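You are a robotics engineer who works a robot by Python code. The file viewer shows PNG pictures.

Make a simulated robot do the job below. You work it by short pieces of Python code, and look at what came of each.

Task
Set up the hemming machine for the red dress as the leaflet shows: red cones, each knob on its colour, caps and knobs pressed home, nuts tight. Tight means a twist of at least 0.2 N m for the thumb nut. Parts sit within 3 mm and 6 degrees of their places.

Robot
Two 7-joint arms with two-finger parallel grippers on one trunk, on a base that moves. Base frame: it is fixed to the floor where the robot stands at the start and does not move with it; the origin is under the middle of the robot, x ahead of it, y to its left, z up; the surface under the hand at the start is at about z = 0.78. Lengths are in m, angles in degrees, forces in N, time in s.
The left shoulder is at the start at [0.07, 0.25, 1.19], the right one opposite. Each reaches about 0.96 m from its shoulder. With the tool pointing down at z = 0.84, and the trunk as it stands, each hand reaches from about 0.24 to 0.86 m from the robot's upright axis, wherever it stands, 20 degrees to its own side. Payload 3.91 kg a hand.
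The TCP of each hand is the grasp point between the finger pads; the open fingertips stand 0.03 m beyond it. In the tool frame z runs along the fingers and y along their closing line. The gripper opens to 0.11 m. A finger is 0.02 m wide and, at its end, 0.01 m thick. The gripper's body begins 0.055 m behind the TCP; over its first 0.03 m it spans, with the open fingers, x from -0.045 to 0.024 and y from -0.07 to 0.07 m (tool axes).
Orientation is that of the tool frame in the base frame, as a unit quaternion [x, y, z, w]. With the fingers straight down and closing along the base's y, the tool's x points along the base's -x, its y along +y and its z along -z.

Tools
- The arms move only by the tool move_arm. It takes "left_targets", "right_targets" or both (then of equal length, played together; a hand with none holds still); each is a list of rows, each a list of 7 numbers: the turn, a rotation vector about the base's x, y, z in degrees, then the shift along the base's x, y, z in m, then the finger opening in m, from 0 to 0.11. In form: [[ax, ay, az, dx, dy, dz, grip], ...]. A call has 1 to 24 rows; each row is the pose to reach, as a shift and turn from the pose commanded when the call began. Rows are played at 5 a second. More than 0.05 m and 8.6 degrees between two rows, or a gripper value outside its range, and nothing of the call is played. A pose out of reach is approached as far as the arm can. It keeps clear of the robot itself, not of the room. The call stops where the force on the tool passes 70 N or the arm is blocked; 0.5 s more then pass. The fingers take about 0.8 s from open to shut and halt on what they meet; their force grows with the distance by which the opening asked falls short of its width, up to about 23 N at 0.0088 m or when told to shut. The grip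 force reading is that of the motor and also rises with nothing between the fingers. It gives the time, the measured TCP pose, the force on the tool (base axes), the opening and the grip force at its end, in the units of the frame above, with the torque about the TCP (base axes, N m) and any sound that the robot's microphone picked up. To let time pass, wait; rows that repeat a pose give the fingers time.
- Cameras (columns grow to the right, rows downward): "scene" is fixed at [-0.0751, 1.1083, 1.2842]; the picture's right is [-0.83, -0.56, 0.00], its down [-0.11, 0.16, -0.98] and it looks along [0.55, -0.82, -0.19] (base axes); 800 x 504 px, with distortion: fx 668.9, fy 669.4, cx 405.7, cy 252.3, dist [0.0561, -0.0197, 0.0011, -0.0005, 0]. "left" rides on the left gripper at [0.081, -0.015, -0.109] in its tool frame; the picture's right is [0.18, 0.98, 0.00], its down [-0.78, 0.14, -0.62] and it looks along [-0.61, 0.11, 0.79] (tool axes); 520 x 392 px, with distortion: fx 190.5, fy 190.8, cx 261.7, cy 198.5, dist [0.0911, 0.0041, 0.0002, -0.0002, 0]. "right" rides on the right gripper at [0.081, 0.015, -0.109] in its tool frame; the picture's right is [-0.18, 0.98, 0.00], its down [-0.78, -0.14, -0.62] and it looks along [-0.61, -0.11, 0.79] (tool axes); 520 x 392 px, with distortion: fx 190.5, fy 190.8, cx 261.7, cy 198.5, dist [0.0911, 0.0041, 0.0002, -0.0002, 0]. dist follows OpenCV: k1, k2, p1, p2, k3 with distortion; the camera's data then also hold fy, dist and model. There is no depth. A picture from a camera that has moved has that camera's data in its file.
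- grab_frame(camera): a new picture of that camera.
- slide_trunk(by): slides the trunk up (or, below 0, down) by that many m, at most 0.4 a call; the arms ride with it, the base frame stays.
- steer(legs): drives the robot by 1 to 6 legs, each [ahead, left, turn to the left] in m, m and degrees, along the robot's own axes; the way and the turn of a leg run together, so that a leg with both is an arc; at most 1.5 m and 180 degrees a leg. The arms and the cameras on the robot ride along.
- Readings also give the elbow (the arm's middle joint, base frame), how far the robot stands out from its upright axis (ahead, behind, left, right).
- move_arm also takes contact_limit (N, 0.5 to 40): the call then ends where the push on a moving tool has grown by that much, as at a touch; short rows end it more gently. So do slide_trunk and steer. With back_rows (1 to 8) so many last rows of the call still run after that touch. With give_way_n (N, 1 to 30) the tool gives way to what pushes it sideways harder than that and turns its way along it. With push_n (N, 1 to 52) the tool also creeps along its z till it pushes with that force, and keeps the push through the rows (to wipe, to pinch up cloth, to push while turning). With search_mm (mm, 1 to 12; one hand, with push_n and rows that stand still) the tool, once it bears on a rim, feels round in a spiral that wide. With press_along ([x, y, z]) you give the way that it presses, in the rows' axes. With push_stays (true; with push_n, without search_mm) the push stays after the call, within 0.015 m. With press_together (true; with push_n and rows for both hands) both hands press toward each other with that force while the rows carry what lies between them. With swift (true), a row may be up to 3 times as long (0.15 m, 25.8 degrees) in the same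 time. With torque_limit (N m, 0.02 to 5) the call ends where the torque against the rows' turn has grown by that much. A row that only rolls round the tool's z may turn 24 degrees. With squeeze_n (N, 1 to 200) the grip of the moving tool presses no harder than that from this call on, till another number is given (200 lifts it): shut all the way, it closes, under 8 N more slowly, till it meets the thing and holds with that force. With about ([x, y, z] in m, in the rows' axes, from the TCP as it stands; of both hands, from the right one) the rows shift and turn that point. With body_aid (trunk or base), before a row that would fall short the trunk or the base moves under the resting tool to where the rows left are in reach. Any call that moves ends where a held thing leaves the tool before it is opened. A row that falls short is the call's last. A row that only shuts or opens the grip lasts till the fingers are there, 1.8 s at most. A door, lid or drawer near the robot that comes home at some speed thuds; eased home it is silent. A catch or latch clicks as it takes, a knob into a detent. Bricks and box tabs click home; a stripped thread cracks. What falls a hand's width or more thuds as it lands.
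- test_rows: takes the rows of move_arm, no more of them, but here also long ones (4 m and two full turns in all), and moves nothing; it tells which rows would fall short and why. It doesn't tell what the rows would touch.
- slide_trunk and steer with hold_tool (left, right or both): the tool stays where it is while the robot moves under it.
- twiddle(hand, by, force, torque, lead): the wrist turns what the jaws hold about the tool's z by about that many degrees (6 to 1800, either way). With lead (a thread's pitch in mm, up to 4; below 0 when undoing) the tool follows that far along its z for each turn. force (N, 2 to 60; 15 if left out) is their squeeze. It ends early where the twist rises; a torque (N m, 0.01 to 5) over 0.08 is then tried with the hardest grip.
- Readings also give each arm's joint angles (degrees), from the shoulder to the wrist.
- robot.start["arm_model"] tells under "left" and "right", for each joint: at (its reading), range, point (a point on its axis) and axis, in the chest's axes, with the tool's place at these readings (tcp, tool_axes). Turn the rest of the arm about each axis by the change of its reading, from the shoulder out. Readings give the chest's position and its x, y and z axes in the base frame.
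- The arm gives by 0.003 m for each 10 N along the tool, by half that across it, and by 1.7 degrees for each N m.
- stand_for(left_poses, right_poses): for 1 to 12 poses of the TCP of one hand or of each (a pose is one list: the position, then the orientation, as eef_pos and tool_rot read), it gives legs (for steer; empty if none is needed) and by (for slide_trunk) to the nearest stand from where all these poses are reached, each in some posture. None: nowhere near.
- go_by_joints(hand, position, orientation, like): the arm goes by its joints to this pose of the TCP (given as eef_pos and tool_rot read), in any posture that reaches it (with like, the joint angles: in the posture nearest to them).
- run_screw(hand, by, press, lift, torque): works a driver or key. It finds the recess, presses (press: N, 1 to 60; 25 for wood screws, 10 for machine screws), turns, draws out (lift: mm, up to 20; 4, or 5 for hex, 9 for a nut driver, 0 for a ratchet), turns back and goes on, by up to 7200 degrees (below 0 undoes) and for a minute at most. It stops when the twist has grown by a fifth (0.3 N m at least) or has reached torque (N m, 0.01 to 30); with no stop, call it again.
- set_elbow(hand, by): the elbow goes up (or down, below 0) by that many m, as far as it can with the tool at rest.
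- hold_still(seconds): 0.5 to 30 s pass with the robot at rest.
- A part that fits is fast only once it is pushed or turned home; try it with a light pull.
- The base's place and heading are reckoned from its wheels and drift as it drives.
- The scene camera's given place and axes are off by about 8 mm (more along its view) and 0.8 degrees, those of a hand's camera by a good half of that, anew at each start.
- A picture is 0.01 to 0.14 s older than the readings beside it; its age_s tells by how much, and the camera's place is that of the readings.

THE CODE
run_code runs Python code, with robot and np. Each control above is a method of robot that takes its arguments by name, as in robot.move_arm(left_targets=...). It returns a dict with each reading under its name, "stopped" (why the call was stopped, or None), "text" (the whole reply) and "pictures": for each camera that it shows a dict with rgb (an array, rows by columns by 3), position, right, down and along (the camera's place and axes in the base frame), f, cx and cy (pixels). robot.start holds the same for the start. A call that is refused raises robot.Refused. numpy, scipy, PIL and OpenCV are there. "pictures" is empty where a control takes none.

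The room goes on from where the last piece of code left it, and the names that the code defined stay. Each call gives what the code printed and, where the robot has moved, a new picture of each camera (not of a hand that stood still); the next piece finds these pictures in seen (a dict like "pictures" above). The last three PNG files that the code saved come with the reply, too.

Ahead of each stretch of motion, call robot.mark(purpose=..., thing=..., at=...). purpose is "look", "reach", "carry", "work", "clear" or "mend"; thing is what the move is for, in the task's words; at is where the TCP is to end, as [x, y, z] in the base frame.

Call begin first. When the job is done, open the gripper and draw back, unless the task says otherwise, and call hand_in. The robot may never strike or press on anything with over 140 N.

Request:
begin()

```text
The code runs in /workdir/runs/start0.
t: 0.0
left_eef_pos: [0.5491, 0.0112, 1.1436]
left_tool_rot: [0.0, 1.0, 0.001, -0.001]
left_ft_force: [-0.4, 1.1, 0.0]
left_moment: [0.0, 0.01, 0.04]
left_finger_gap: 0.1101
left_grip_force: 0.1
left_joint angles: [95.4, 18.1, -75.1, 95.1, -83.3, 105.9, -101.5]
left_elbow: [0.4534, 0.3554, 1.2347]
right_eef_pos: [0.4297, -0.3438, 1.1315]
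right_tool_rot: [-0.001, 1.0, 0.0, -0.001]
right_ft_force: [0.8, 0.6, -0.6]
right_moment: [0.0, -0.02, -0.01]
right_finger_gap: 0.1101
right_grip_force: 0.0
right_joint angles: [75.8, 67.9, -49.5, 125.2, -78.2, 115.2, -122.0]
right_elbow: [0.232, -0.6149, 1.1617]
trunk travel left (down, up): [-0.625, 0.315]
robot x, y, heading: [-0.0036, 0.0007, -0.0]
stands out: [0.594, 0.29, 0.427, 0.699]
chest position: [0.0044, -0.0027, 1.1897]
chest axes: [[1.0, 0.0, -0.0037], [0.0, 1.0, 0.0013], [0.0037, -0.0013, 1.0]]
at 0 s; pictures: scene, right, left
```

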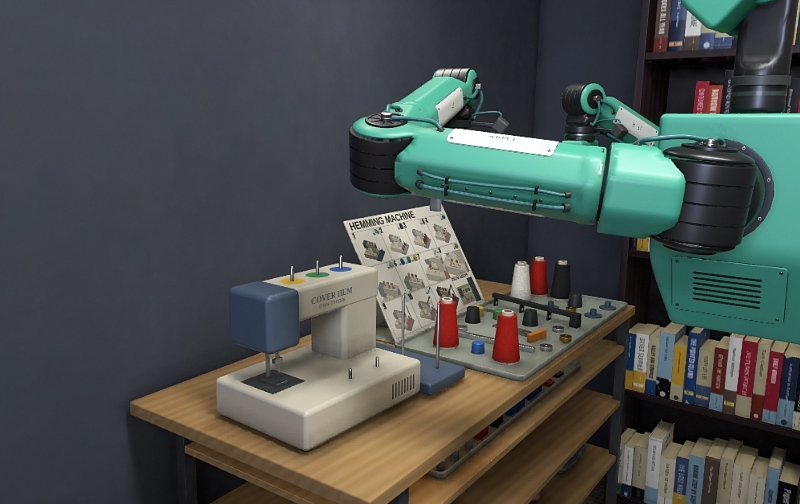

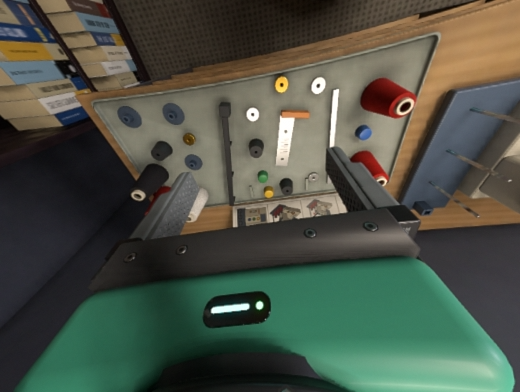

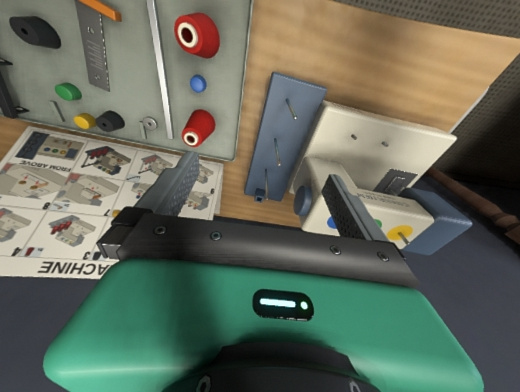

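```python
import cv2, os
from PIL import Image
print(robot.start.keys())
P=robot.start['pictures']
for k,v in P.items():
    print(k,{kk:(vv if kk!='rgb' else vv.shape) for kk,vv in v.items()})
def crop(rgb,x0,y0,x1,y1,s,name,rot=0):
    c=rgb[y0:y1,x0:x1]
    c=cv2.resize(c,None,fx=s,fy=s,interpolation=cv2.INTER_CUBIC)
    if rot: c=np.ascontiguousarray(np.rot90(c,rot))
    Image.fromarray(c).save(name)
crop(P['scene']['rgb'],330,190,650,400,4,'a.png')
crop(P['scene']['rgb'],200,230,480,460,4,'b.png')
crop(P['left']['rgb'],0,100,260,290,5,'c.png',2)
print(robot.start['arm_model'])
```

```text
dict_keys(['stopped', 'text', 't', 'left_eef_pos', 'left_tool_rot', 'left_ft_force', 'left_moment', 'left_finger_gap', 'left_grip_force', 'left_joint angles', 'left_elbow', 'right_eef_pos', 'right_tool_rot', 'right_ft_force', 'right_moment', 'right_finger_gap', 'right_grip_force', 'right_joint angles', 'right_elbow', 'trunk travel left (down, up)', 'robot x, y, heading', 'stands out', 'chest position', 'chest axes', 'pictures', 'arm_model'])
scene {'position': array([-0.0751,  1.1083,  1.2842]), 'right': array([-0.83  , -0.5578,  0.    ]), 'down': array([-0.1051,  0.1563, -0.9821]), 'along': array([ 0.5478, -0.8151, -0.1884]), 'f': 668.9, 'cx': 405.7, 'cy': 252.3, 'fy': 669.4, 'dist': array([ 0.0561, -0.0197,  0.0011, -0.0005,  0.    ]), 'model': 'radial', 'age_s': 0.015, 'rgb': (504, 800, 3)}
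right {'position': array([ 0.3492, -0.3301,  1.2412]), 'right': array([1.78e-01, 9.84e-01, 8.00e-04]), 'down': array([ 0.7763, -0.1409,  0.6145]), 'along': array([ 0.6048, -0.1088, -0.789 ]), 'f': 190.5, 'cx': 261.7, 'cy': 198.5, 'fy': 190.8, 'dist': array([ 0.0911,  0.0041,  0.0002, -0.0002,  0.    ]), 'model': 'radial', 'age_s': 0.033, 'rgb': (392, 520, 3)}
left {'position': array([ 0.4677, -0.0041,  1.2535]), 'right': array([-0.1786,  0.9839,  0.0023]), 'down': array([0.7765, 0.1395, 0.6145]), 'along': array([ 0.6043,  0.1115, -0.7889]), 'f': 190.5, 'cx': 261.7, 'cy': 198.5, 'fy': 190.8, 'dist': array([ 0.0911,  0.0041,  0.0002, -0.0002,  0.    ]), 'model': 'radial', 'age_s': 0.015, 'rgb': (392, 520, 3)}
{'left': {'at': [95.41, 18.14, -75.11, 95.09, -83.32, 105.92, -101.45], 'range': [[-66.0, 170.0], [-23.0, 147.0], [-147.0, 147.0], [2.0, 144.0], [-164.0, 164.0], [-115.0, 115.0], [-172.0, 172.0]], 'point': [[0.0656, 0.1759, 0.0004], [0.0656, 0.2515, 0.0003], [0.1791, 0.2889, 0.0114], [0.4494, 0.3577, 0.0431], [0.4911, 0.2508, 0.0782], [0.5387, 0.0138, 0.1479], [0.5391, 0.0137, 0.0929]], 'axis': [[0.0, -1.0, 0.0013], [-0.098, 0.0013, 0.9952], [-0.9457, -0.3114, -0.0927], [0.1743, -0.2454, -0.9536], [-0.1892, 0.942, -0.277], [0.9801, 0.1986, 0.006], [-0.0064, 0.0016, 1.0]], 'slides': [False, False, False, False, False, False, False], 'tcp': [0.54, 0.0135, -0.0421], 'tool_axes': [[-1.0, -0.0001, -0.0064], [-0.0001, 1.0, -0.0016], [0.0064, -0.0016, -1.0]]}, 'right': {'at': [75.8, 67.94, -49.54, 125.18, -78.19, 115.15, -122.05], 'range': [[-66.0, 170.0], [-23.0, 147.0], [-147.0, 147.0], [2.0, 144.0], [-164.0, 164.0], [-115.0, 115.0], [-172.0, 172.0]], 'point': [[0.0656, -0.1729, 0.0008], [0.0656, -0.2485, 0.0009], [0.1093, -0.3597, -0.0098], [0.2282, -0.6135, -0.0257], [0.3004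, -0.5344, 0.0286], [0.4205, -0.3412, 0.136], [0.4209, -0.3413, 0.081]], 'axis': [[0.0, -1.0, 0.0013], [-0.2416, -0.0013, -0.9704], [0.3644, -0.9269, -0.0896], [-0.3998, -0.2426, 0.8839], [0.4775, 0.768, 0.4267], [-0.8477, 0.5305, -0.0063], [0.0063, -0.0017, -1.0]], 'slides': [False, False, False, False, False, False, False], 'tcp': [0.4217, -0.3415, -0.054], 'tool_axes': [[-1.0, -0.0001, -0.0063], [-0.0001, 1.0, -0.0017], [0.0063, -0.0017, -1.0]]}}
at 0 s; pictures: a.png, b.png, c.png
```

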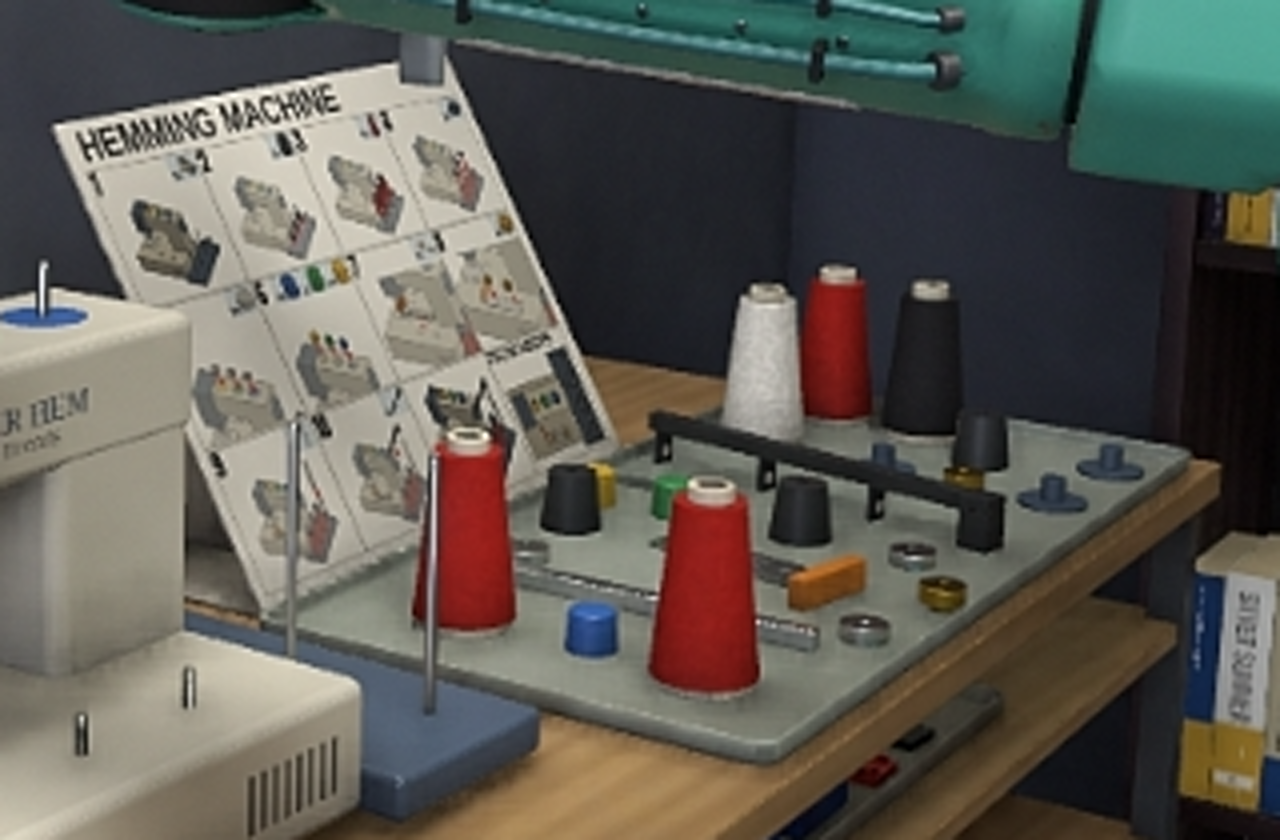

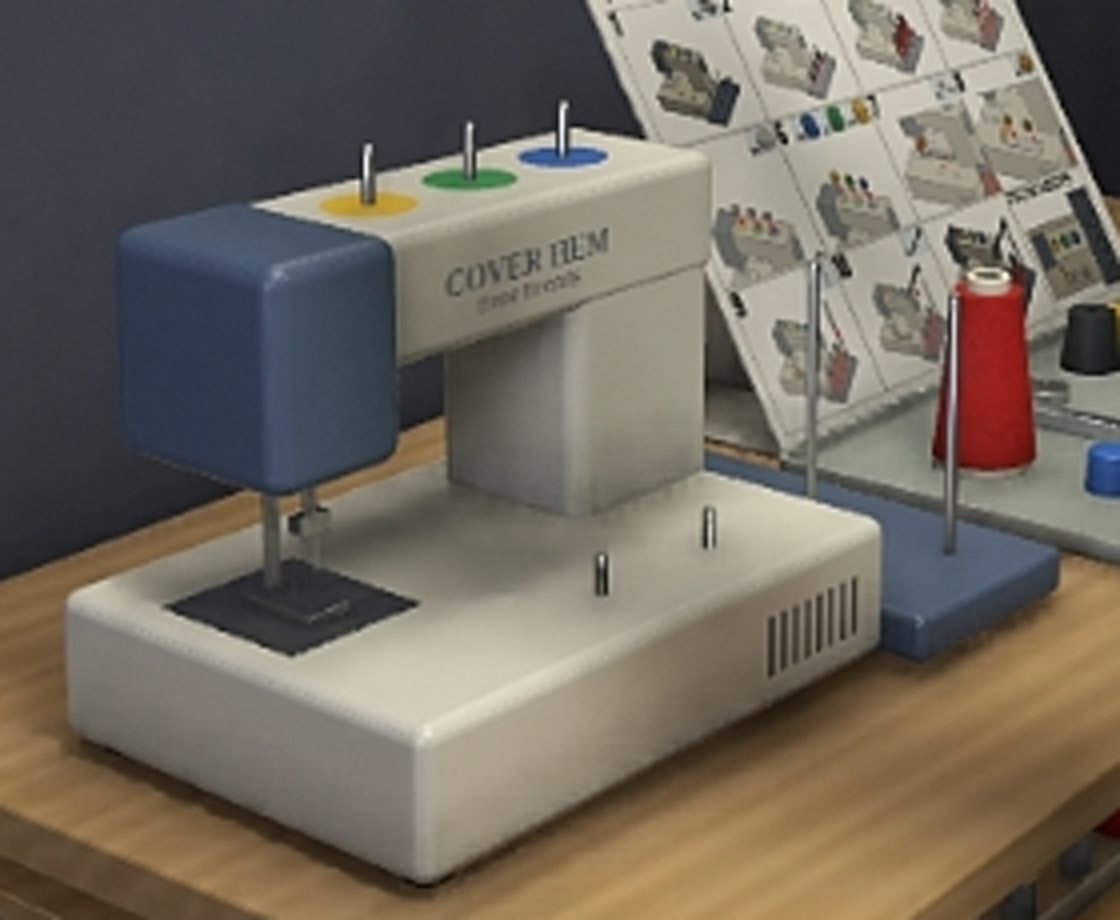

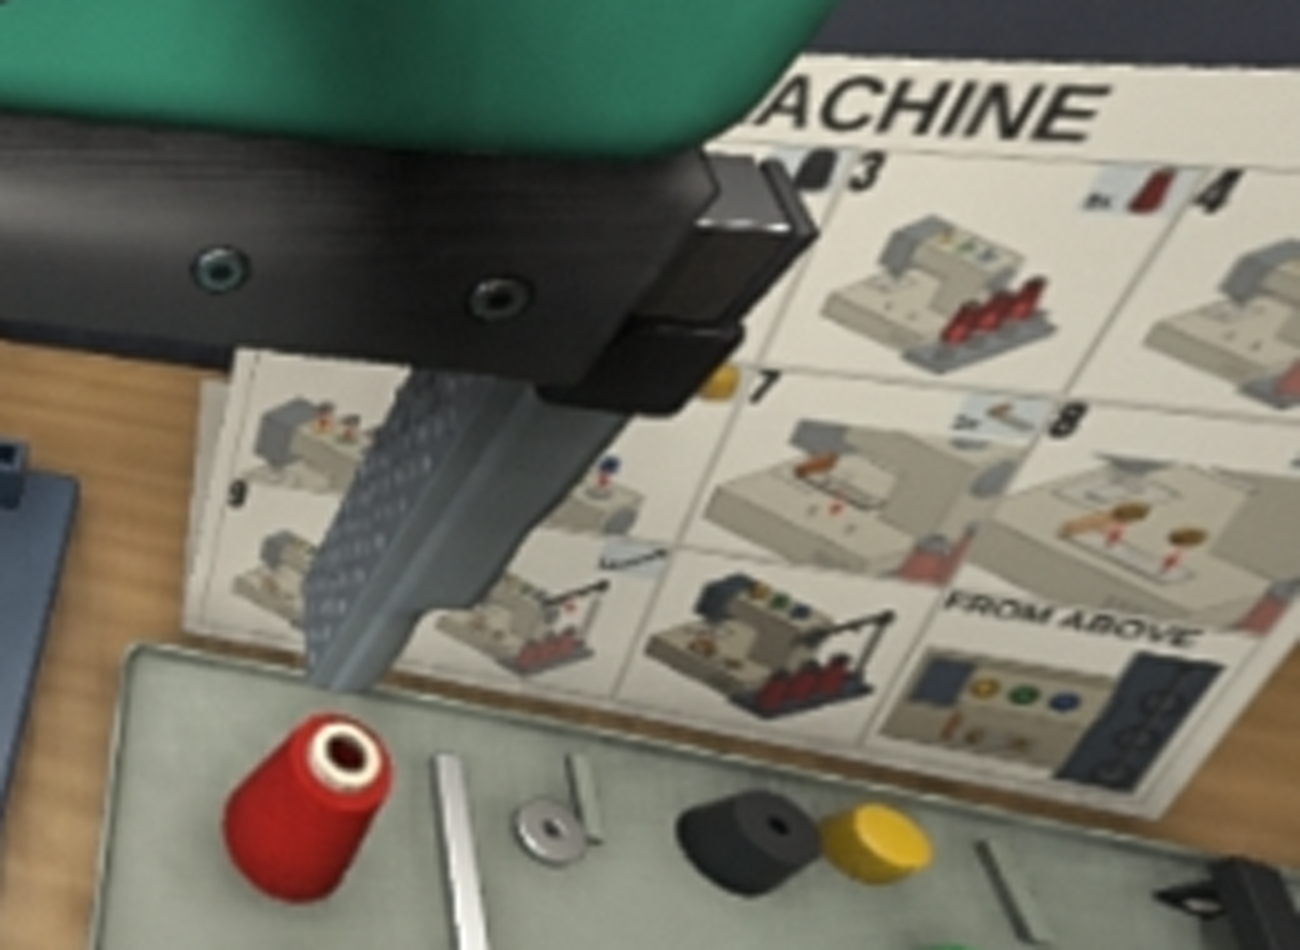

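```python
from scipy.spatial.transform import Rotation as Rot
def Kmat(c): return np.array([[c['f'],0,c['cx']],[0,c['fy'],c['cy']],[0,0,1.]])
def Rc(c):
    M=np.array([c['right'],c['down'],c['along']]).T
    U,S,Vt=np.linalg.svd(M); return U@Vt
def ray(c,u,v):
    p=cv2.undistortPointsIter(np.array([[[u,v]]],float),Kmat(c),np.array(c['dist'],float),None,None,(cv2.TERM_CRITERIA_COUNT|cv2.TERM_CRITERIA_EPS,100,1e-10))[0,0]
    d=Rc(c)@np.array([p[0],p[1],1.]); return np.array(c['position'],float),d/np.linalg.norm(d)
def proj(c,Pw):
    Pw=np.atleast_2d(np.array(Pw,float))
    q=(Pw-np.array(c['position']))@Rc(c)
    x=q[:,0]/q[:,2]; y=q[:,1]/q[:,2]
    k1,k2,p1,p2,k3=c['dist']; r2=x*x+y*y
    f=1+k1*r2+k2*r2*r2+k3*r2**3
    xd=x*f+2*p1*x*y+p2*(r2+2*x*x); yd=y*f+p1*(r2+2*y*y)+2*p2*x*y
    o=np.stack([c['f']*xd+c['cx'],c['fy']*yd+c['cy']],1)
    o[q[:,2]<=0]=-1e4
    return o
def onz(c,u,v,z):
    o,d=ray(c,u,v); return o+d*(z-o[2])/d[2]
def tri(obs):
    A=np.zeros((3,3));b=np.zeros(3); rs=[]
    for c,u,v in obs:
        o,d=ray(c,u,v); M=np.eye(3)-np.outer(d,d); A+=M;b+=M@o; rs.append((o,M))
    p=np.linalg.solve(A,b); return p,[round(float(np.linalg.norm(M@(p-o)))*1000,1) for o,M in rs]
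def ortho(c,x0,x1,y0,y1,z,res,name=None,grid=0.05):
    # top view, x up, y left
    xs=np.arange(x1,x0,-res); ys=np.arange(y1,y0,-res)
    X,Y=np.meshgrid(xs,ys,indexing='ij')
    uv=proj(c,np.stack([X.ravel(),Y.ravel(),np.full(X.size,z)],1)).astype(np.float32)
    im=cv2.remap(c['rgb'],uv[:,0].reshape(X.shape),uv[:,1].reshape(X.shape),cv2.INTER_CUBIC)
    if grid:
        for gx in np.arange(np.ceil(x0/grid)*grid,x1,grid):
            r=int(round((x1-gx)/res)); cv2.line(im,(0,r),(12,r),(255,255,0),1); cv2.putText(im,'%.3f'%gx,(14,r+4),0,0.4,(255,255,0),1)
            for gy in np.arange(np.ceil(y0/grid)*grid,y1,grid):
                cc=int(round((y1-gy)/res)); cv2.drawMarker(im,(cc,r),(0,255,255),cv2.MARKER_CROSS,5,1)
        for gy in np.arange(np.ceil(y0/grid)*grid,y1,grid):
            cc=int(round((y1-gy)/res)); cv2.line(im,(cc,0),(cc,12),(255,255,0),1); cv2.putText(im,'%.3f'%gy,(cc-18,24),0,0.4,(255,255,0),1)
    if name: Image.fromarray(im).save(name)
    return im
np.set_printoptions(precision=4,suppress=True)
ortho(P['left'],0.25,0.9,-0.5,0.45,0.785,0.0008,'a.png')
ortho(P['right'],0.25,0.9,-0.75,0.2,0.785,0.0008,'b.png')
S=P['scene']
for n,uv in dict(tabFL=(307,504),tabBL=(131,402),tabFR=(635,306),trayFL=(522,379),trayBL=(394,345),trayFR=(628,303)).items(): print(n,onz(S,*uv,0.78))
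```

```text
tabFL [0.4982 0.4936 0.78  ]
tabBL [0.9967 0.4186 0.78  ]
tabFR [ 0.4105 -0.7697  0.78  ]
trayFL [ 0.4436 -0.0828  0.78  ]
trayBL [ 0.7769 -0.1107  0.78  ]
trayFR [ 0.4358 -0.7911  0.78  ]
at 0 s; pictures: a.png, b.png
```

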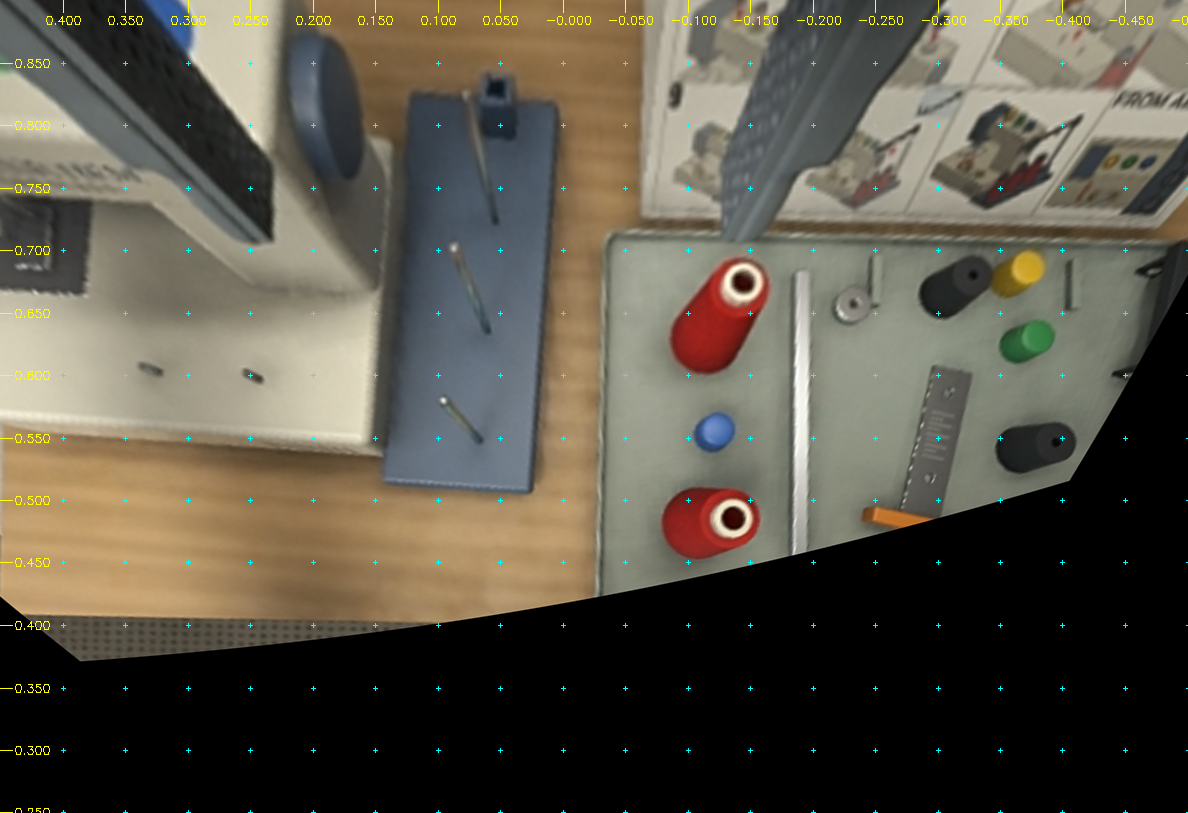

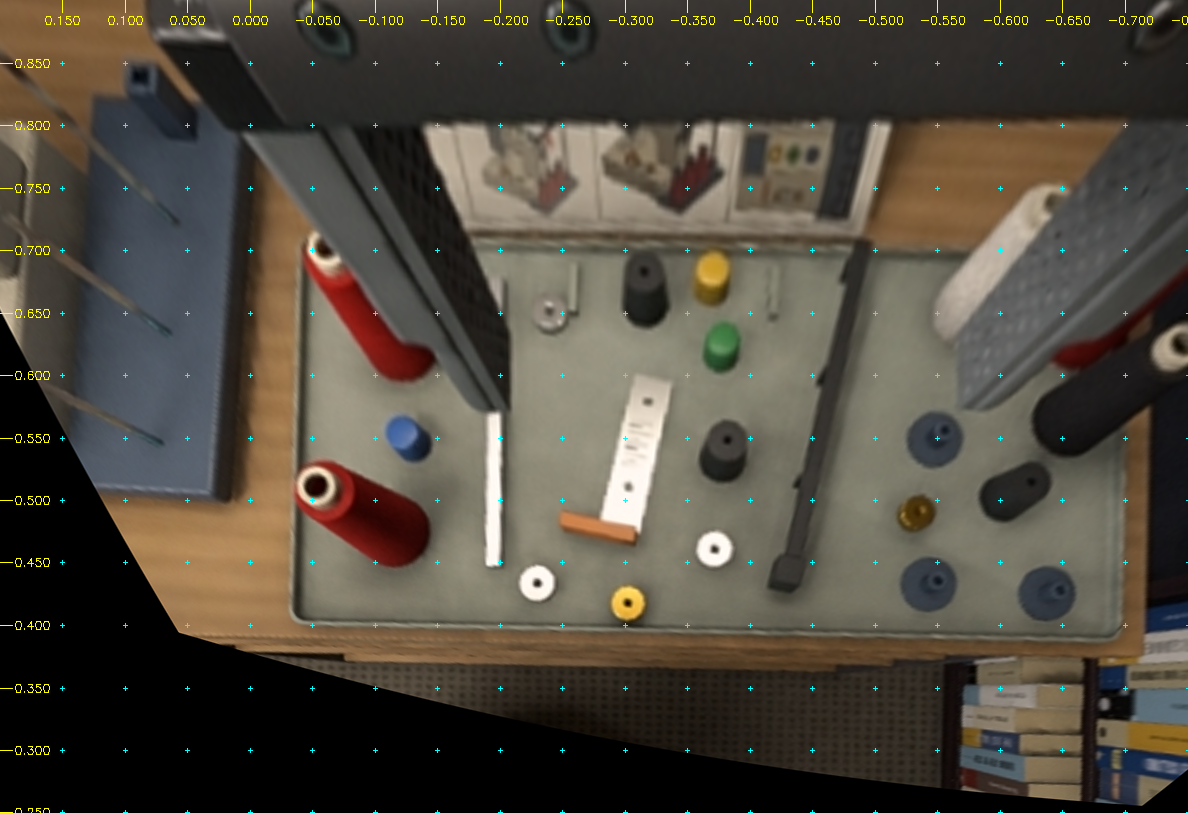

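```python
def zoom(c,x0,y0,x1,y1,s,name=None,pts=None,step=10,gamma=1.0):
    rgb=c['rgb'] if isinstance(c,dict) else c
    M=np.array([[s,0,-(x0)*s],[0,s,-(y0)*s]],float)
    im=cv2.warpAffine(rgb,M,(int((x1-x0)*s),int((y1-y0)*s)),flags=cv2.INTER_CUBIC)
    if gamma!=1.0: im=(255*(im/255.)**gamma).astype(np.uint8)
    if step:
        for u in range(int(np.ceil(x0/step)*step),int(x1),step):
            X=int((u-x0)*s); cv2.line(im,(X,0),(X,8),(255,255,0),1); cv2.putText(im,str(u),(X-12,20),0,0.4,(255,255,0),1)
        for v in range(int(np.ceil(y0/step)*step),int(y1),step):
            Y=int((v-y0)*s); cv2.line(im,(0,Y),(8,Y),(255,255,0),1); cv2.putText(im,str(v),(10,Y+4),0,0.4,(255,255,0),1)
    if pts is not None:
        for p in np.atleast_2d(pts):
            if abs(p[0])<5000: cv2.circle(im,(int(round((p[0]-x0)*s*16)),int(round((p[1]-y0)*s*16))),20,(0,255,255),-1,cv2.LINE_AA,4)
    if name: Image.fromarray(im).save(name)
    return im
zoom(P['left'],230,60,470,270,5,'a.png')
zoom(P['scene'],260,190,500,410,5,'b.png')
zoom(P['right'],80,50,440,230,4,'c.png')
```

```text
at 0 s; pictures: a.png, b.png, c.png
```

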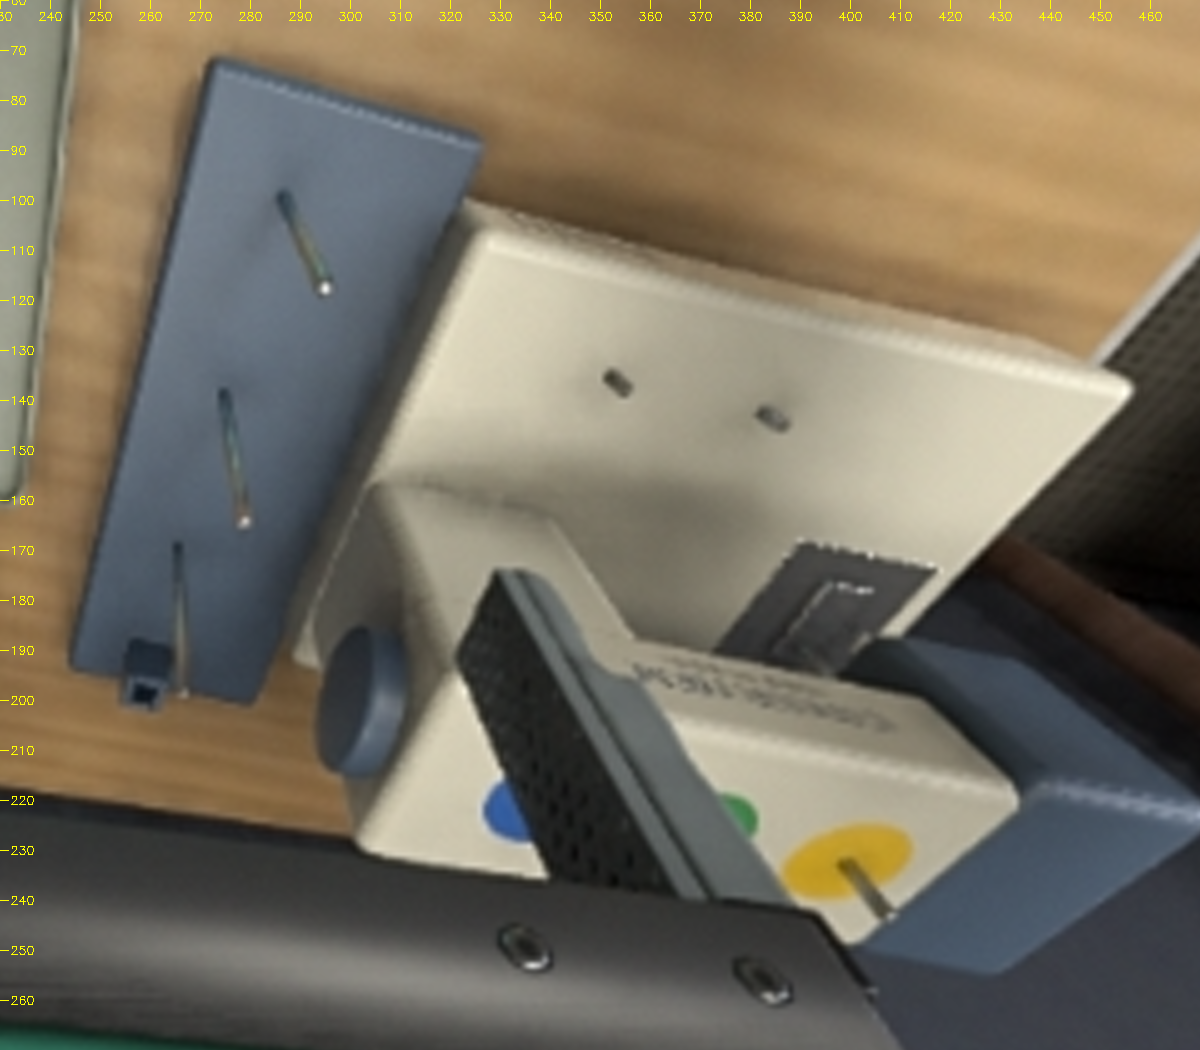

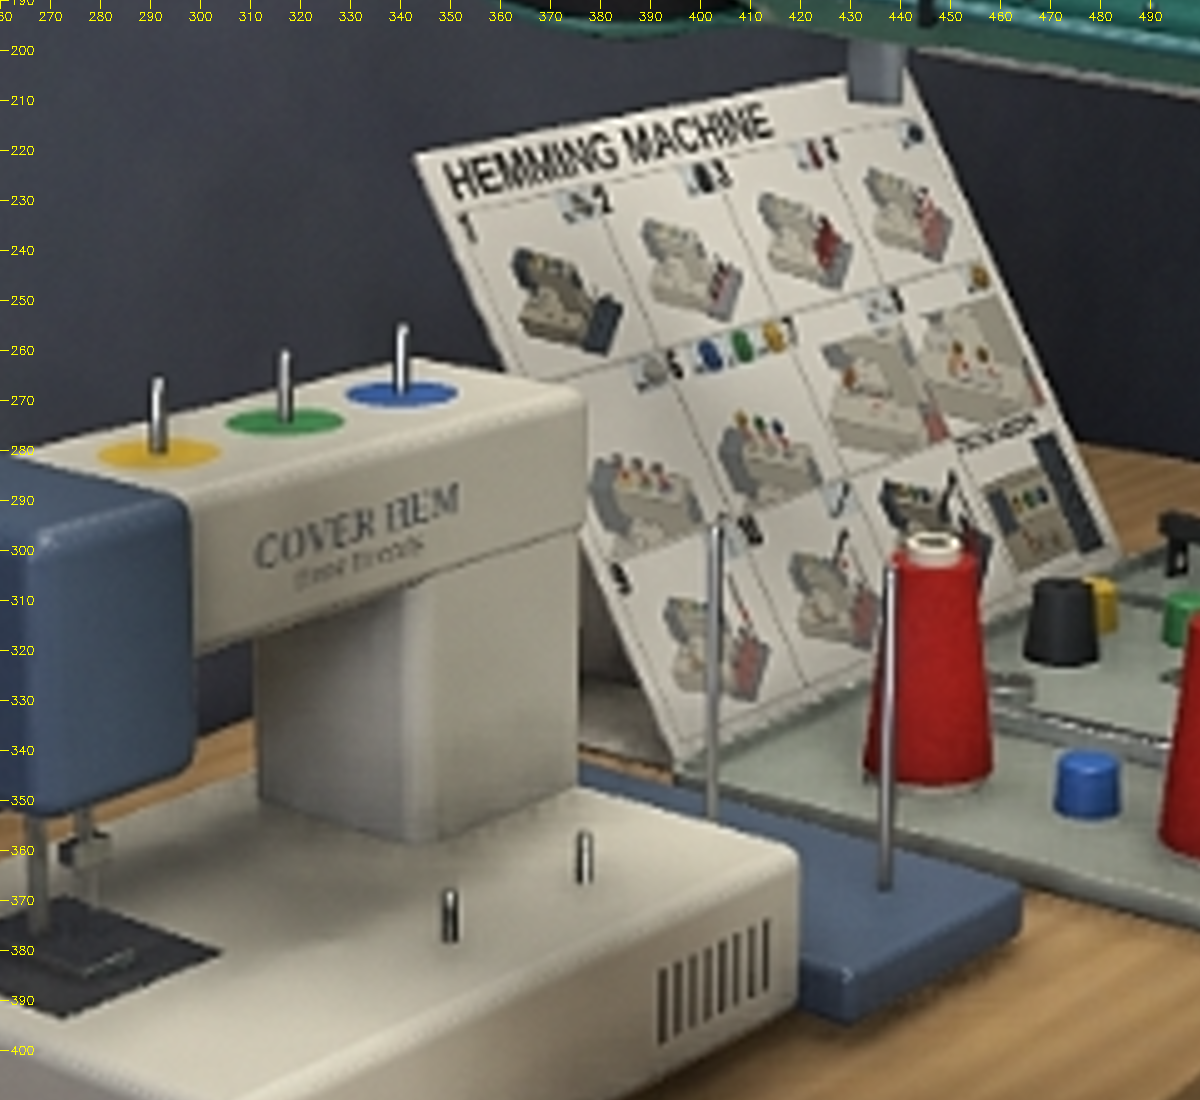

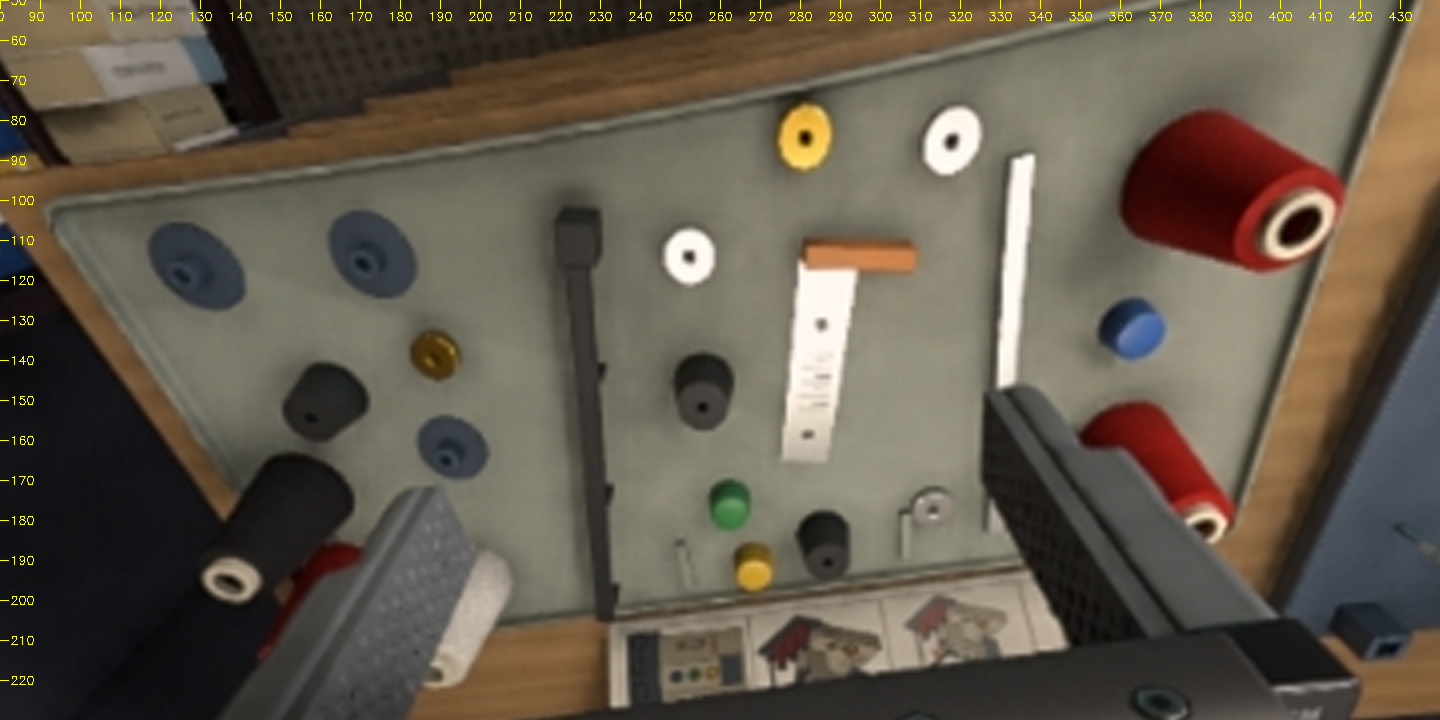

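```python
L0,R0,S0=P['left'],P['right'],P['scene']
T={}
for n,o in dict(
 pin1top=[(L0,295,117.4),(S0,438.4,303)],pin1bot=[(L0,286.5,99),(S0,437,367.5)],
 pin2top=[(L0,279,164.3),(S0,404,293)],
 stud1top=[(L0,355.3,137.8),(S0,377,356.6)],stud1bot=[(L0,352,135.2),(S0,376.8,366)],
 stud2top=[(L0,386.7,144.6),(S0,350.2,368)],stud2bot=[(L0,382.6,142.5),(S0,350,378)],
 postYtop=[(L0,408,243),(S0,291.6,265.6)],postYbot=[(L0,399.2,232.2),(S0,291.8,280.6)],
 sock=[(L0,259,198.4),(R0,427,212)],
 coneAtop=[(L0,186,34),(R0,405,106)],coneAtop2=[(R0,405,106),(S0,508,312.5)],coneBtop=[(R0,381,181.3),(S0,446.6,298.5)],
 leafTL=[(S0,343,221),(L0,214,278)],leafBL=[(S0,395,345),(L0,222,164)],leafBR=[(S0,485,301),(L0,29,126),(R0,232,205.5)],
 conek=[(R0,137.5,195.5),(S0,563,262)],conew=[(R0,189,218),(S0,522,263)],
 ).items():
    p,e=tri(o); T[n]=p; print(n,p,e)
q=[0,1,0,0]
def pose(p,R=None): return list(p)+(list(R.as_quat()) if R is not None else q)
print(robot.stand_for(right_poses=[pose([0.78,0.05,1.06]),pose([0.71,0.32,1.05]),pose([0.59,0.3,0.85]),pose([0.63,-0.66,0.9]),pose([0.43,-0.63,0.8]),pose([0.42,-0.3,0.8]),pose([0.71,0.06,0.85])]))
```

```text
pin1top [0.5458 0.0631 0.9525] [6.7, 6.7]
pin1bot [0.5467 0.0635 0.826 ] [7.2, 7.2]
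pin2top [0.6252 0.0582 0.9571] [9.0, 9.0]
stud1top [0.5821 0.2065 0.8808] [8.6, 8.6]
stud1bot [0.5828 0.2067 0.8637] [8.4, 8.4]
stud2top [0.5869 0.2747 0.8793] [9.5, 9.5]
stud2bot [0.5881 0.2755 0.8625] [8.4, 8.4]
postYtop [0.6959 0.2944 1.0393] [11.9, 11.9]
postYbot [0.6963 0.2945 1.0141] [11.3, 11.3]
sock [0.7932 0.0486 0.8284] [0.9, 0.9]
coneAtop [ 0.4794 -0.1099  0.8785] [2.1, 2.1]
coneAtop2 [ 0.482  -0.1152  0.8981] [11.5, 11.5]
coneBtop [ 0.629  -0.1186  0.9002] [15.2, 15.2]
leafTL [ 0.844  -0.028   1.0612] [16.1, 16.1]
leafBL [ 0.7297 -0.0603  0.7994] [8.4, 8.4]
leafBR [ 0.7166 -0.4772  0.7976] [18.8, 10.6, 16.7]
conek [ 0.5622 -0.6327  0.9079] [11.2, 11.2]
conew [ 0.6508 -0.5603  0.9039] [12.7, 12.7]
{'stopped': None, 'text': 'legs: [[0.075, 0.0, 0.0], [0.0, 0.0, 30.0]]\nby: 0.0', 'legs': [[0.075, 0.0, 0.0], [0.0, 0.0, 30.0]], 'by': 0.0, 'pictures': {}}
at 0 s; pictures: scene
```

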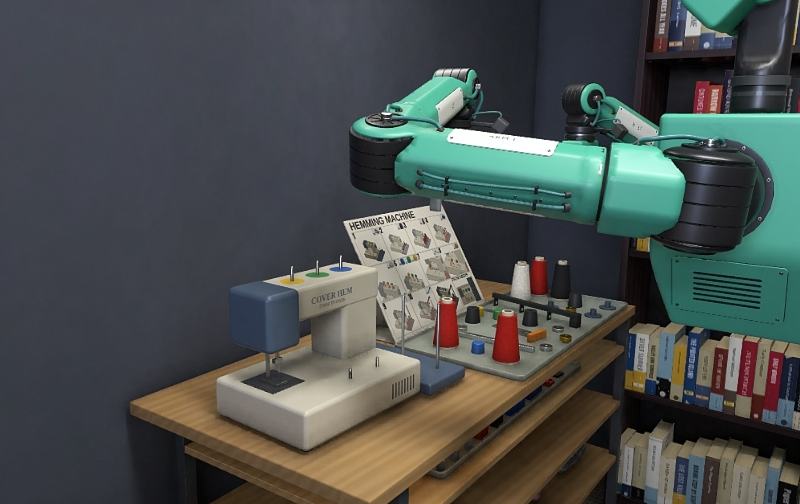

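```python
from scipy.optimize import least_squares
AM=robot.start['arm_model']
def fk(hand,qd,allpts=False):
    m=AM[hand]; R=np.eye(3); t=np.zeros(3); pts=[]
    for i in range(7):
        a=np.array(m['axis'][i]);a=a/np.linalg.norm(a); p=np.array(m['point'][i])
        pts.append(R@p+t)
        Ri=Rot.from_rotvec(a*np.radians(qd[i]-m['at'][i])).as_matrix()
        t=t+R@(p-Ri@p); R=R@Ri
    Rt=np.array(m['tool_axes']).T
    o=(R@np.array(m['tcp'])+t, R@Rt)
    return o+(np.array(pts),) if allpts else o
def toolR(yaw=0,tilt=0,side=0):
    # yaw about base z; tilt>0: fingers point away from the camera side (forward at yaw 0)
    return Rot.from_euler('z',yaw,degrees=True)*Rot.from_euler('x',side,degrees=True)*Rot.from_euler('y',-tilt,degrees=True)*Rot.from_quat([0,1,0,0])
def ik(hand,p,R,base=(0,0,0),cz=1.19,q0=None,marg=0):
    Rb=Rot.from_euler('z',base[2],degrees=True)
    pc=Rb.inv().apply(np.array(p)-np.array([base[0],base[1],cz]))-np.array([0.008,-0.003,0]); Rcx=(Rb.inv()*R).as_matrix()
    rg=np.array(AM[hand]['range']); lo=rg[:,0]+marg; hi=rg[:,1]-marg
    q0=np.clip(AM[hand]['at'] if q0 is None else q0,lo+.1,hi-.1)
    def f(q):
        a,b=fk(hand,q); return np.r_[(a-pc)*1000,np.degrees(Rot.from_matrix(b@Rcx.T).as_rotvec())*3,(q-q0)*0.003]
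    s=least_squares(f,q0,bounds=(lo,hi),max_nfev=80)
    return s.x,np.linalg.norm(s.fun[:6])
tests=dict(nut1=([0.42,-0.3,0.815],0),cap=([0.425,-0.635,0.82],0),cone3=([0.63,-0.66,0.88],0),cone3up=([0.63,-0.66,1.0],0),coneA=([0.475,-0.115,0.88],0),pin1up=([0.546,0.063,1.04],0),pin3up=([0.71,0.055,1.04],0),pin3dn=([0.71,0.055,0.85],0),postY=([0.696,0.295,1.04],20),postYup=([0.696,0.295,1.1],20),stud2=([0.587,0.275,0.88],20),bar=([0.76,0.05,1.1],0))
for base in [(0,0,25),(0.03,0,25),(0.05,0.09,0),(0.04,0.05,15),(0.03,0.03,20)]:
    print(base)
    for n,(p,yw) in tests.items():
        qq,e=ik('right',p,toolR(yw),base,marg=2); print('   ',n,np.round(qq),round(e,1))
```

```text
(0, 0, 25)
    nut1 [  48.  101.  -94.  136. -121.   55. -110.] 0.0
    cap [  58.  120. -110.  102.  -90.   41. -170.] 22.1
    cone3 [  73.  103.  -98.   78.  -90.   65. -170.] 40.0
    cone3up [  69.  107.  -79.   80.  -90.   81. -170.] 43.2
    coneA [  47.   70.  -66.  135. -111.   87.  -93.] 0.0
    pin1up [ 73.  40. -63. 114. -96. 110. -85.] 0.0
    pin3up [  78.   38.  -65.   85. -102.  106. -111.] 0.0
    pin3dn [  63.   37.  -70.   81. -111.   90. -115.] 0.0
    postY [  86.    4.  -73.   48. -104.  100. -132.] 0.0
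    postYup [  97.    4.  -86.   46.  -88.   98. -133.] 0.0
    stud2 [  69.   11.  -76.   74. -112.   93. -115.] 0.0
    bar [  99.   37.  -91.   73.  -84.   97. -119.] 0.0
(0.03, 0, 25)
    nut1 [  48.  102.  -98.  140. -126.   54. -106.] 0.0
    cap [  54.  122. -110.  105.  -90.   36. -170.] 22.1
    cone3 [  72.  107.  -99.   82.  -90.   64. -170.] 37.5
    cone3up [  72.  111.  -82.   84.  -90.   81. -170.] 41.3
    coneA [  46.   70.  -67.  139. -113.   88.  -89.] 0.0
    pin1up [ 73.  39. -63. 118. -95. 110. -80.] 0.0
    pin3up [  76.   39.  -64.   91. -101.  107. -107.] 0.0
    pin3dn [  61.   38.  -69.   87. -112.   91. -110.] 0.0
    postY [  85.    6.  -73.   56. -103.  101. -127.] 0.0
    postYup [  98.    6.  -90.   54.  -83.   96. -127.] 0.0
    stud2 [  68.   11.  -77.   79. -112.   94. -111.] 0.0
    bar [  88.   38.  -72.   80.  -95.  107. -114.] 0.0
(0.05, 0.09, 0)
    nut1 [  44.   81.  -75.  128. -115.   71. -130.] 0.0
    cap [ -10.  102.  -34.   94.  -90.   45. -170.] 33.5
    cone3 [  98.   71. -124.   67.  -90.   62. -170.] 57.5
    cone3up [ 114.   73. -126.   69.  -90.   76. -170.] 60.8
    coneA [  56.   51.  -73.  128. -112.   94. -107.] 0.0
    pin1up [ 77.  21. -70. 109. -96. 108. -95.] 0.0
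    pin3up [  82.   15.  -71.   77. -102.  104. -120.] 0.0
    pin3dn [  67.   14.  -77.   73. -113.   90. -124.] 0.0
    postY [  88.  -19.  -76.   42. -102.   98. -140.] 0.0
    postYup [  97.  -19.  -84.   39.  -89.   98. -141.] 0.0
    stud2 [  70.   -8.  -83.   72. -112.   93. -122.] 0.0
    bar [  96.   12.  -85.   63.  -87.   98. -129.] 0.0
(0.04, 0.05, 15)
    nut1 [  46.   97.  -89.  135. -120.   58. -118.] 0.0
    cap [  43.  112.  -95.  100.  -90.   39. -170.] 29.0
    cone3 [  27.   95.  -53.   76.  -90.   63. -170.] 47.4
    cone3up [  42.  100.  -53.   78.  -90.   79. -170.] 51.3
    coneA [  47.   65.  -67.  136. -113.   91.  -98.] 0.0
    pin1up [ 74.  34. -66. 116. -95. 110. -86.] 0.0
    pin3up [  78.   31.  -67.   88. -101.  107. -112.] 0.0
    pin3dn [  64.   30.  -72.   84. -113.   91. -115.] 0.0
    postY [  85.   -2.  -74.   55. -103.  101. -130.] 0.0
    postYup [  93.   -2.  -78.   53.  -94.  101. -130.] 0.0
    stud2 [  69.    5.  -79.   79. -112.   94. -114.] 0.0
    bar [  88.   29.  -71.   76.  -96.  107. -119.] 0.0
(0.03, 0.03, 20)
    nut1 [  47.  100.  -93.  137. -122.   55. -113.] 0.0
    cap [  50.  117. -104.  102.  -90.   38. -170.] 26.8
    cone3 [  61.  100.  -87.   78.  -90.   63. -170.] 44.1
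    cone3up [  61.  104.  -72.   80.  -90.   79. -170.] 48.0
    coneA [  47.   69.  -67.  137. -113.   89.  -95.] 0.0
    pin1up [ 73.  37. -64. 117. -95. 110. -84.] 0.0
    pin3up [  77.   35.  -65.   89. -101.  107. -110.] 0.0
    pin3dn [  63.   35.  -71.   85. -112.   91. -114.] 0.0
    postY [  85.    3.  -73.   56. -103.  101. -129.] 0.0
    postYup [  93.    2.  -79.   54.  -94.  101. -129.] 0.0
    stud2 [  69.    9.  -78.   79. -112.   94. -113.] 0.0
    bar [  92.   34.  -78.   77.  -91.  103. -117.] 0.0
at 0 s; pictures: none, as the robot has not moved
```

```python
robot.mark(purpose="reach",thing="stand from which tray and hemming machine are both in reach",at=[0.535,-0.13,1.13])
r=robot.steer(legs=[[0,0,25]])
print(r['text'])
```

```text
t: 1.8
left_eef_pos: [0.4952, 0.2344, 1.1425]
left_tool_rot: [-0.211, 0.978, 0.001, -0.001]
left_ft_force: [0.1, -0.1, 0.0]
left_moment: [0.03, 0.0, -0.01]
left_finger_gap: 0.1101
left_grip_force: 0.2
left_joint angles: [95.4, 18.1, -75.1, 95.1, -83.3, 106.0, -101.4]
left_elbow: [0.2651, 0.5116, 1.2332]
right_eef_pos: [0.5339, -0.1369, 1.1319]
right_tool_rot: [-0.21, 0.978, 0.001, -0.002]
right_ft_force: [0.4, 0.4, 0.2]
right_moment: [0.04, 0.0, 0.01]
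right_finger_gap: 0.1101
right_grip_force: 0.1
right_joint angles: [75.8, 67.9, -49.5, 125.2, -78.1, 115.1, -122.0]
right_elbow: [0.4657, -0.4631, 1.1613]
trunk travel left (down, up): [-0.625, 0.315]
robot x, y, heading: [-0.0013, -0.0019, 24.2]
stands out: [0.594, 0.29, 0.426, 0.699]
chest position: [0.005, 0.0, 1.1895]
chest axes: [[0.9113, 0.4118, -0.0036], [-0.4118, 0.9113, 0.0018], [0.004, -0.0002, 1.0]]
at 2 s; pictures: scene, right, left
```

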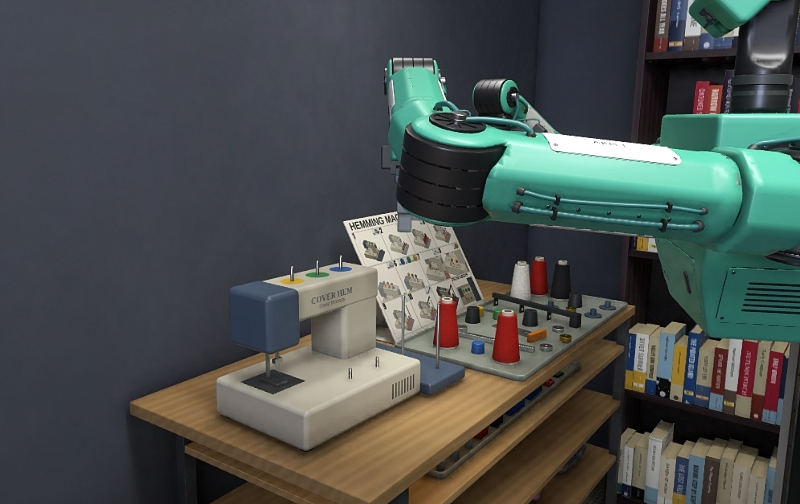

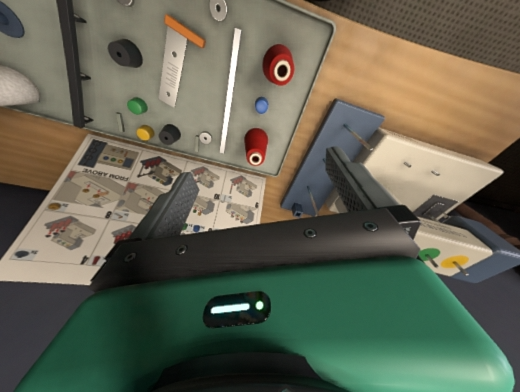

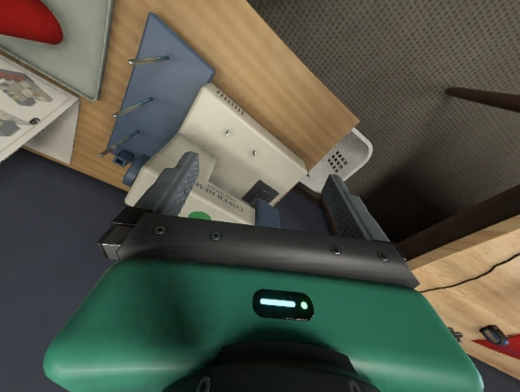

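```python
import pickle,copy
from scipy.spatial.transform import Slerp
ST=dict(r); VIEWS={}
def keep(name,pics=None):
    pics=seen if pics is None else pics
    for k,v in pics.items():
        d=dict(v)
        if k in('left','right'):
            d['tp']=np.array(ST[k+'_eef_pos']); d['tR']=Rot.from_quat(ST[k+'_tool_rot']).as_matrix(); d['gap']=ST[k+'_finger_gap']
        d['cam']=k; VIEWS[name+'_'+k[0]]=d
keep('v1')
for k in P:
    d=dict(P[k]); d['cam']=k
    if k!='scene': d['tp']=np.array(robot.start[k+'_eef_pos']); d['tR']=Rot.from_quat(robot.start[k+'_tool_rot']).as_matrix(); d['gap']=0.11
    VIEWS['v0_'+k[0]]=d
GRIP={'left':0.11,'right':0.11}
def cur(hand='right'): return np.array(ST[hand+'_eef_pos']),Rot.from_quat(ST[hand+'_tool_rot'])
def show(r,hand='right'):
    p,R=np.array(r[hand+'_eef_pos']),Rot.from_quat(r[hand+'_tool_rot'])
    print('t',r['t'],'pos',p,'z',R.apply([0,0,1]),'x',R.apply([1,0,0]),'F',r[hand+'_ft_force'],'M',r[hand+'_moment'],'gap',r[hand+'_finger_gap'],'gf',r[hand+'_grip_force'],'\n   q',r[hand+'_joint angles'],'stopped:',r['stopped'])
    for l in r['text'].split('\n'):
        if not l.startswith(('t:','left_','right_','trunk travel','robot x','stands out','chest ')): print('   >',l)
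def plan(wps,hand='right',v=0.04,a=7.5,rnd=0.04,start=None,ease=True,minrows=1):
    # wps: list of (pos,R or None,grip or None[,v]); returns absolute samples
    p0,R0=cur(hand) if start is None else start[:2]; g0=GRIP[hand] if start is None else start[2]
    Ps=[p0];Rs=[R0];Gs=[g0];Vs=[]
    for w in wps:
        Ps.append(np.array(w[0],float));Rs.append(w[1] if w[1] is not None else Rs[-1]);Gs.append(w[2] if len(w)>2 and w[2] is not None else Gs[-1]);Vs.append(w[3] if len(w)>3 else v)
    n=len(Vs); Ps=np.array(Ps)
    seg=np.linalg.norm(np.diff(Ps,axis=0),axis=1)
    cost=np.array([max(seg[i]/Vs[i],np.degrees((Rs[i+1]*Rs[i].inv()).magnitude())/a,0.3) for i in range(n)])
    cc=np.r_[0,np.cumsum(cost)]
    sl=Slerp(cc,Rot.concatenate(Rs))
    lin=lambda s: np.array([np.interp(s,cc,Ps[:,k]) for k in range(3)])
    def pos(s):
        for i in range(1,n):
            if seg[i-1]<1e-6 or seg[i]<1e-6: continue
            d=min(rnd,seg[i-1]*0.45,seg[i]*0.45); s0=cc[i]-cost[i-1]*d/seg[i-1]; s1=cc[i]+cost[i]*d/seg[i]
            if s0<s<s1:
                u=0.5*(s-s0)/(cc[i]-s0) if s<cc[i] else 0.5+0.5*(s-cc[i])/(s1-cc[i])
                return (1-u)**2*lin(s0)+2*u*(1-u)*Ps[i]+u*u*lin(s1)
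        return lin(s)
    N=max(int(np.ceil(cc[-1]+(1.2 if ease and cc[-1]>1.5 else 0))),minrows)
    w=np.ones(N)
    if ease and N>=3: w[0]=0.5;w[-1]=0.35
    ss=np.minimum(np.cumsum(w)/w.sum()*cc[-1],cc[-1])
    return [(pos(s),sl([s])[0],float(np.interp(s,cc,Gs))) for s in ss]
def torows(samples,p0,R0): return [list(np.degrees((R*R0.inv()).as_rotvec()))+list(p-p0)+[g] for p,R,g in samples]
CMD={}
def base_pose(hand):
    p,R=cur(hand)
    if hand in CMD and np.linalg.norm(CMD[hand][0]-p)<0.004 and (CMD[hand][1]*R.inv()).magnitude()<0.03: return CMD[hand]
    return p,R
def upd(r):
    global ST
    ST=dict(r); return r
def go(wps,hand='right',test=False,quiet=False,v=0.04,a=7.5,rnd=0.04,hold=0,ease=True,minrows=1,**kw):
    p0,R0=base_pose(hand)
    sm=plan(wps,hand,v,a,rnd,start=(p0,R0,GRIP[hand]),ease=ease,minrows=minrows); sm=sm+[sm[-1]]*hold
    if test:
        s2=sm if len(sm)<=24 else [sm[int(round(i))] for i in np.linspace(0,len(sm)-1,24)]
        t=robot.test_rows(**{hand+'_targets':torows(s2,p0,R0)}); print(len(sm),'rows;',t['text']); return t
    k=int(np.ceil(len(sm)/24)); m=int(np.ceil(len(sm)/k))
    for j in range(k):
        ch=sm[j*m:(j+1)*m]
        r=upd(robot.move_arm(**{hand+'_targets':torows(ch,p0,R0)},**kw))
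        GRIP[hand]=ch[-1][2]
        if r['stopped'] or kw.get('push_n') or kw.get('give_way_n'): CMD.pop(hand,None)
        else: CMD[hand]=ch[-1][:2]
        if r['stopped']: break
        p0,R0=ch[-1][:2]
    if not quiet: show(r,hand)
    return r
w=[([0.70,-0.27,1.06],toolR(5,27),0.11)]
go(w,test=True)
robot.mark(purpose="look",thing="leaflet",at=w[-1][0])
r=go(w)
```

```text
7 rows; every row is in reach
t 4.4 pos [ 0.696  -0.269   1.0605] z [ 0.4497  0.0418 -0.8922] x [-0.8886 -0.0804 -0.4517] F [-0.1, 0.0, -0.3] M [-0.02, 0.0, 0.0] gap 0.1101 gf 0.0 
   q [62.1, 88.0, -55.1, 114.9, -107.4, 78.0, -133.1] stopped: None
   > right joints allow a turn about the tool's z of: [300.0, -30.0]
at 4 s; pictures: scene, right
```

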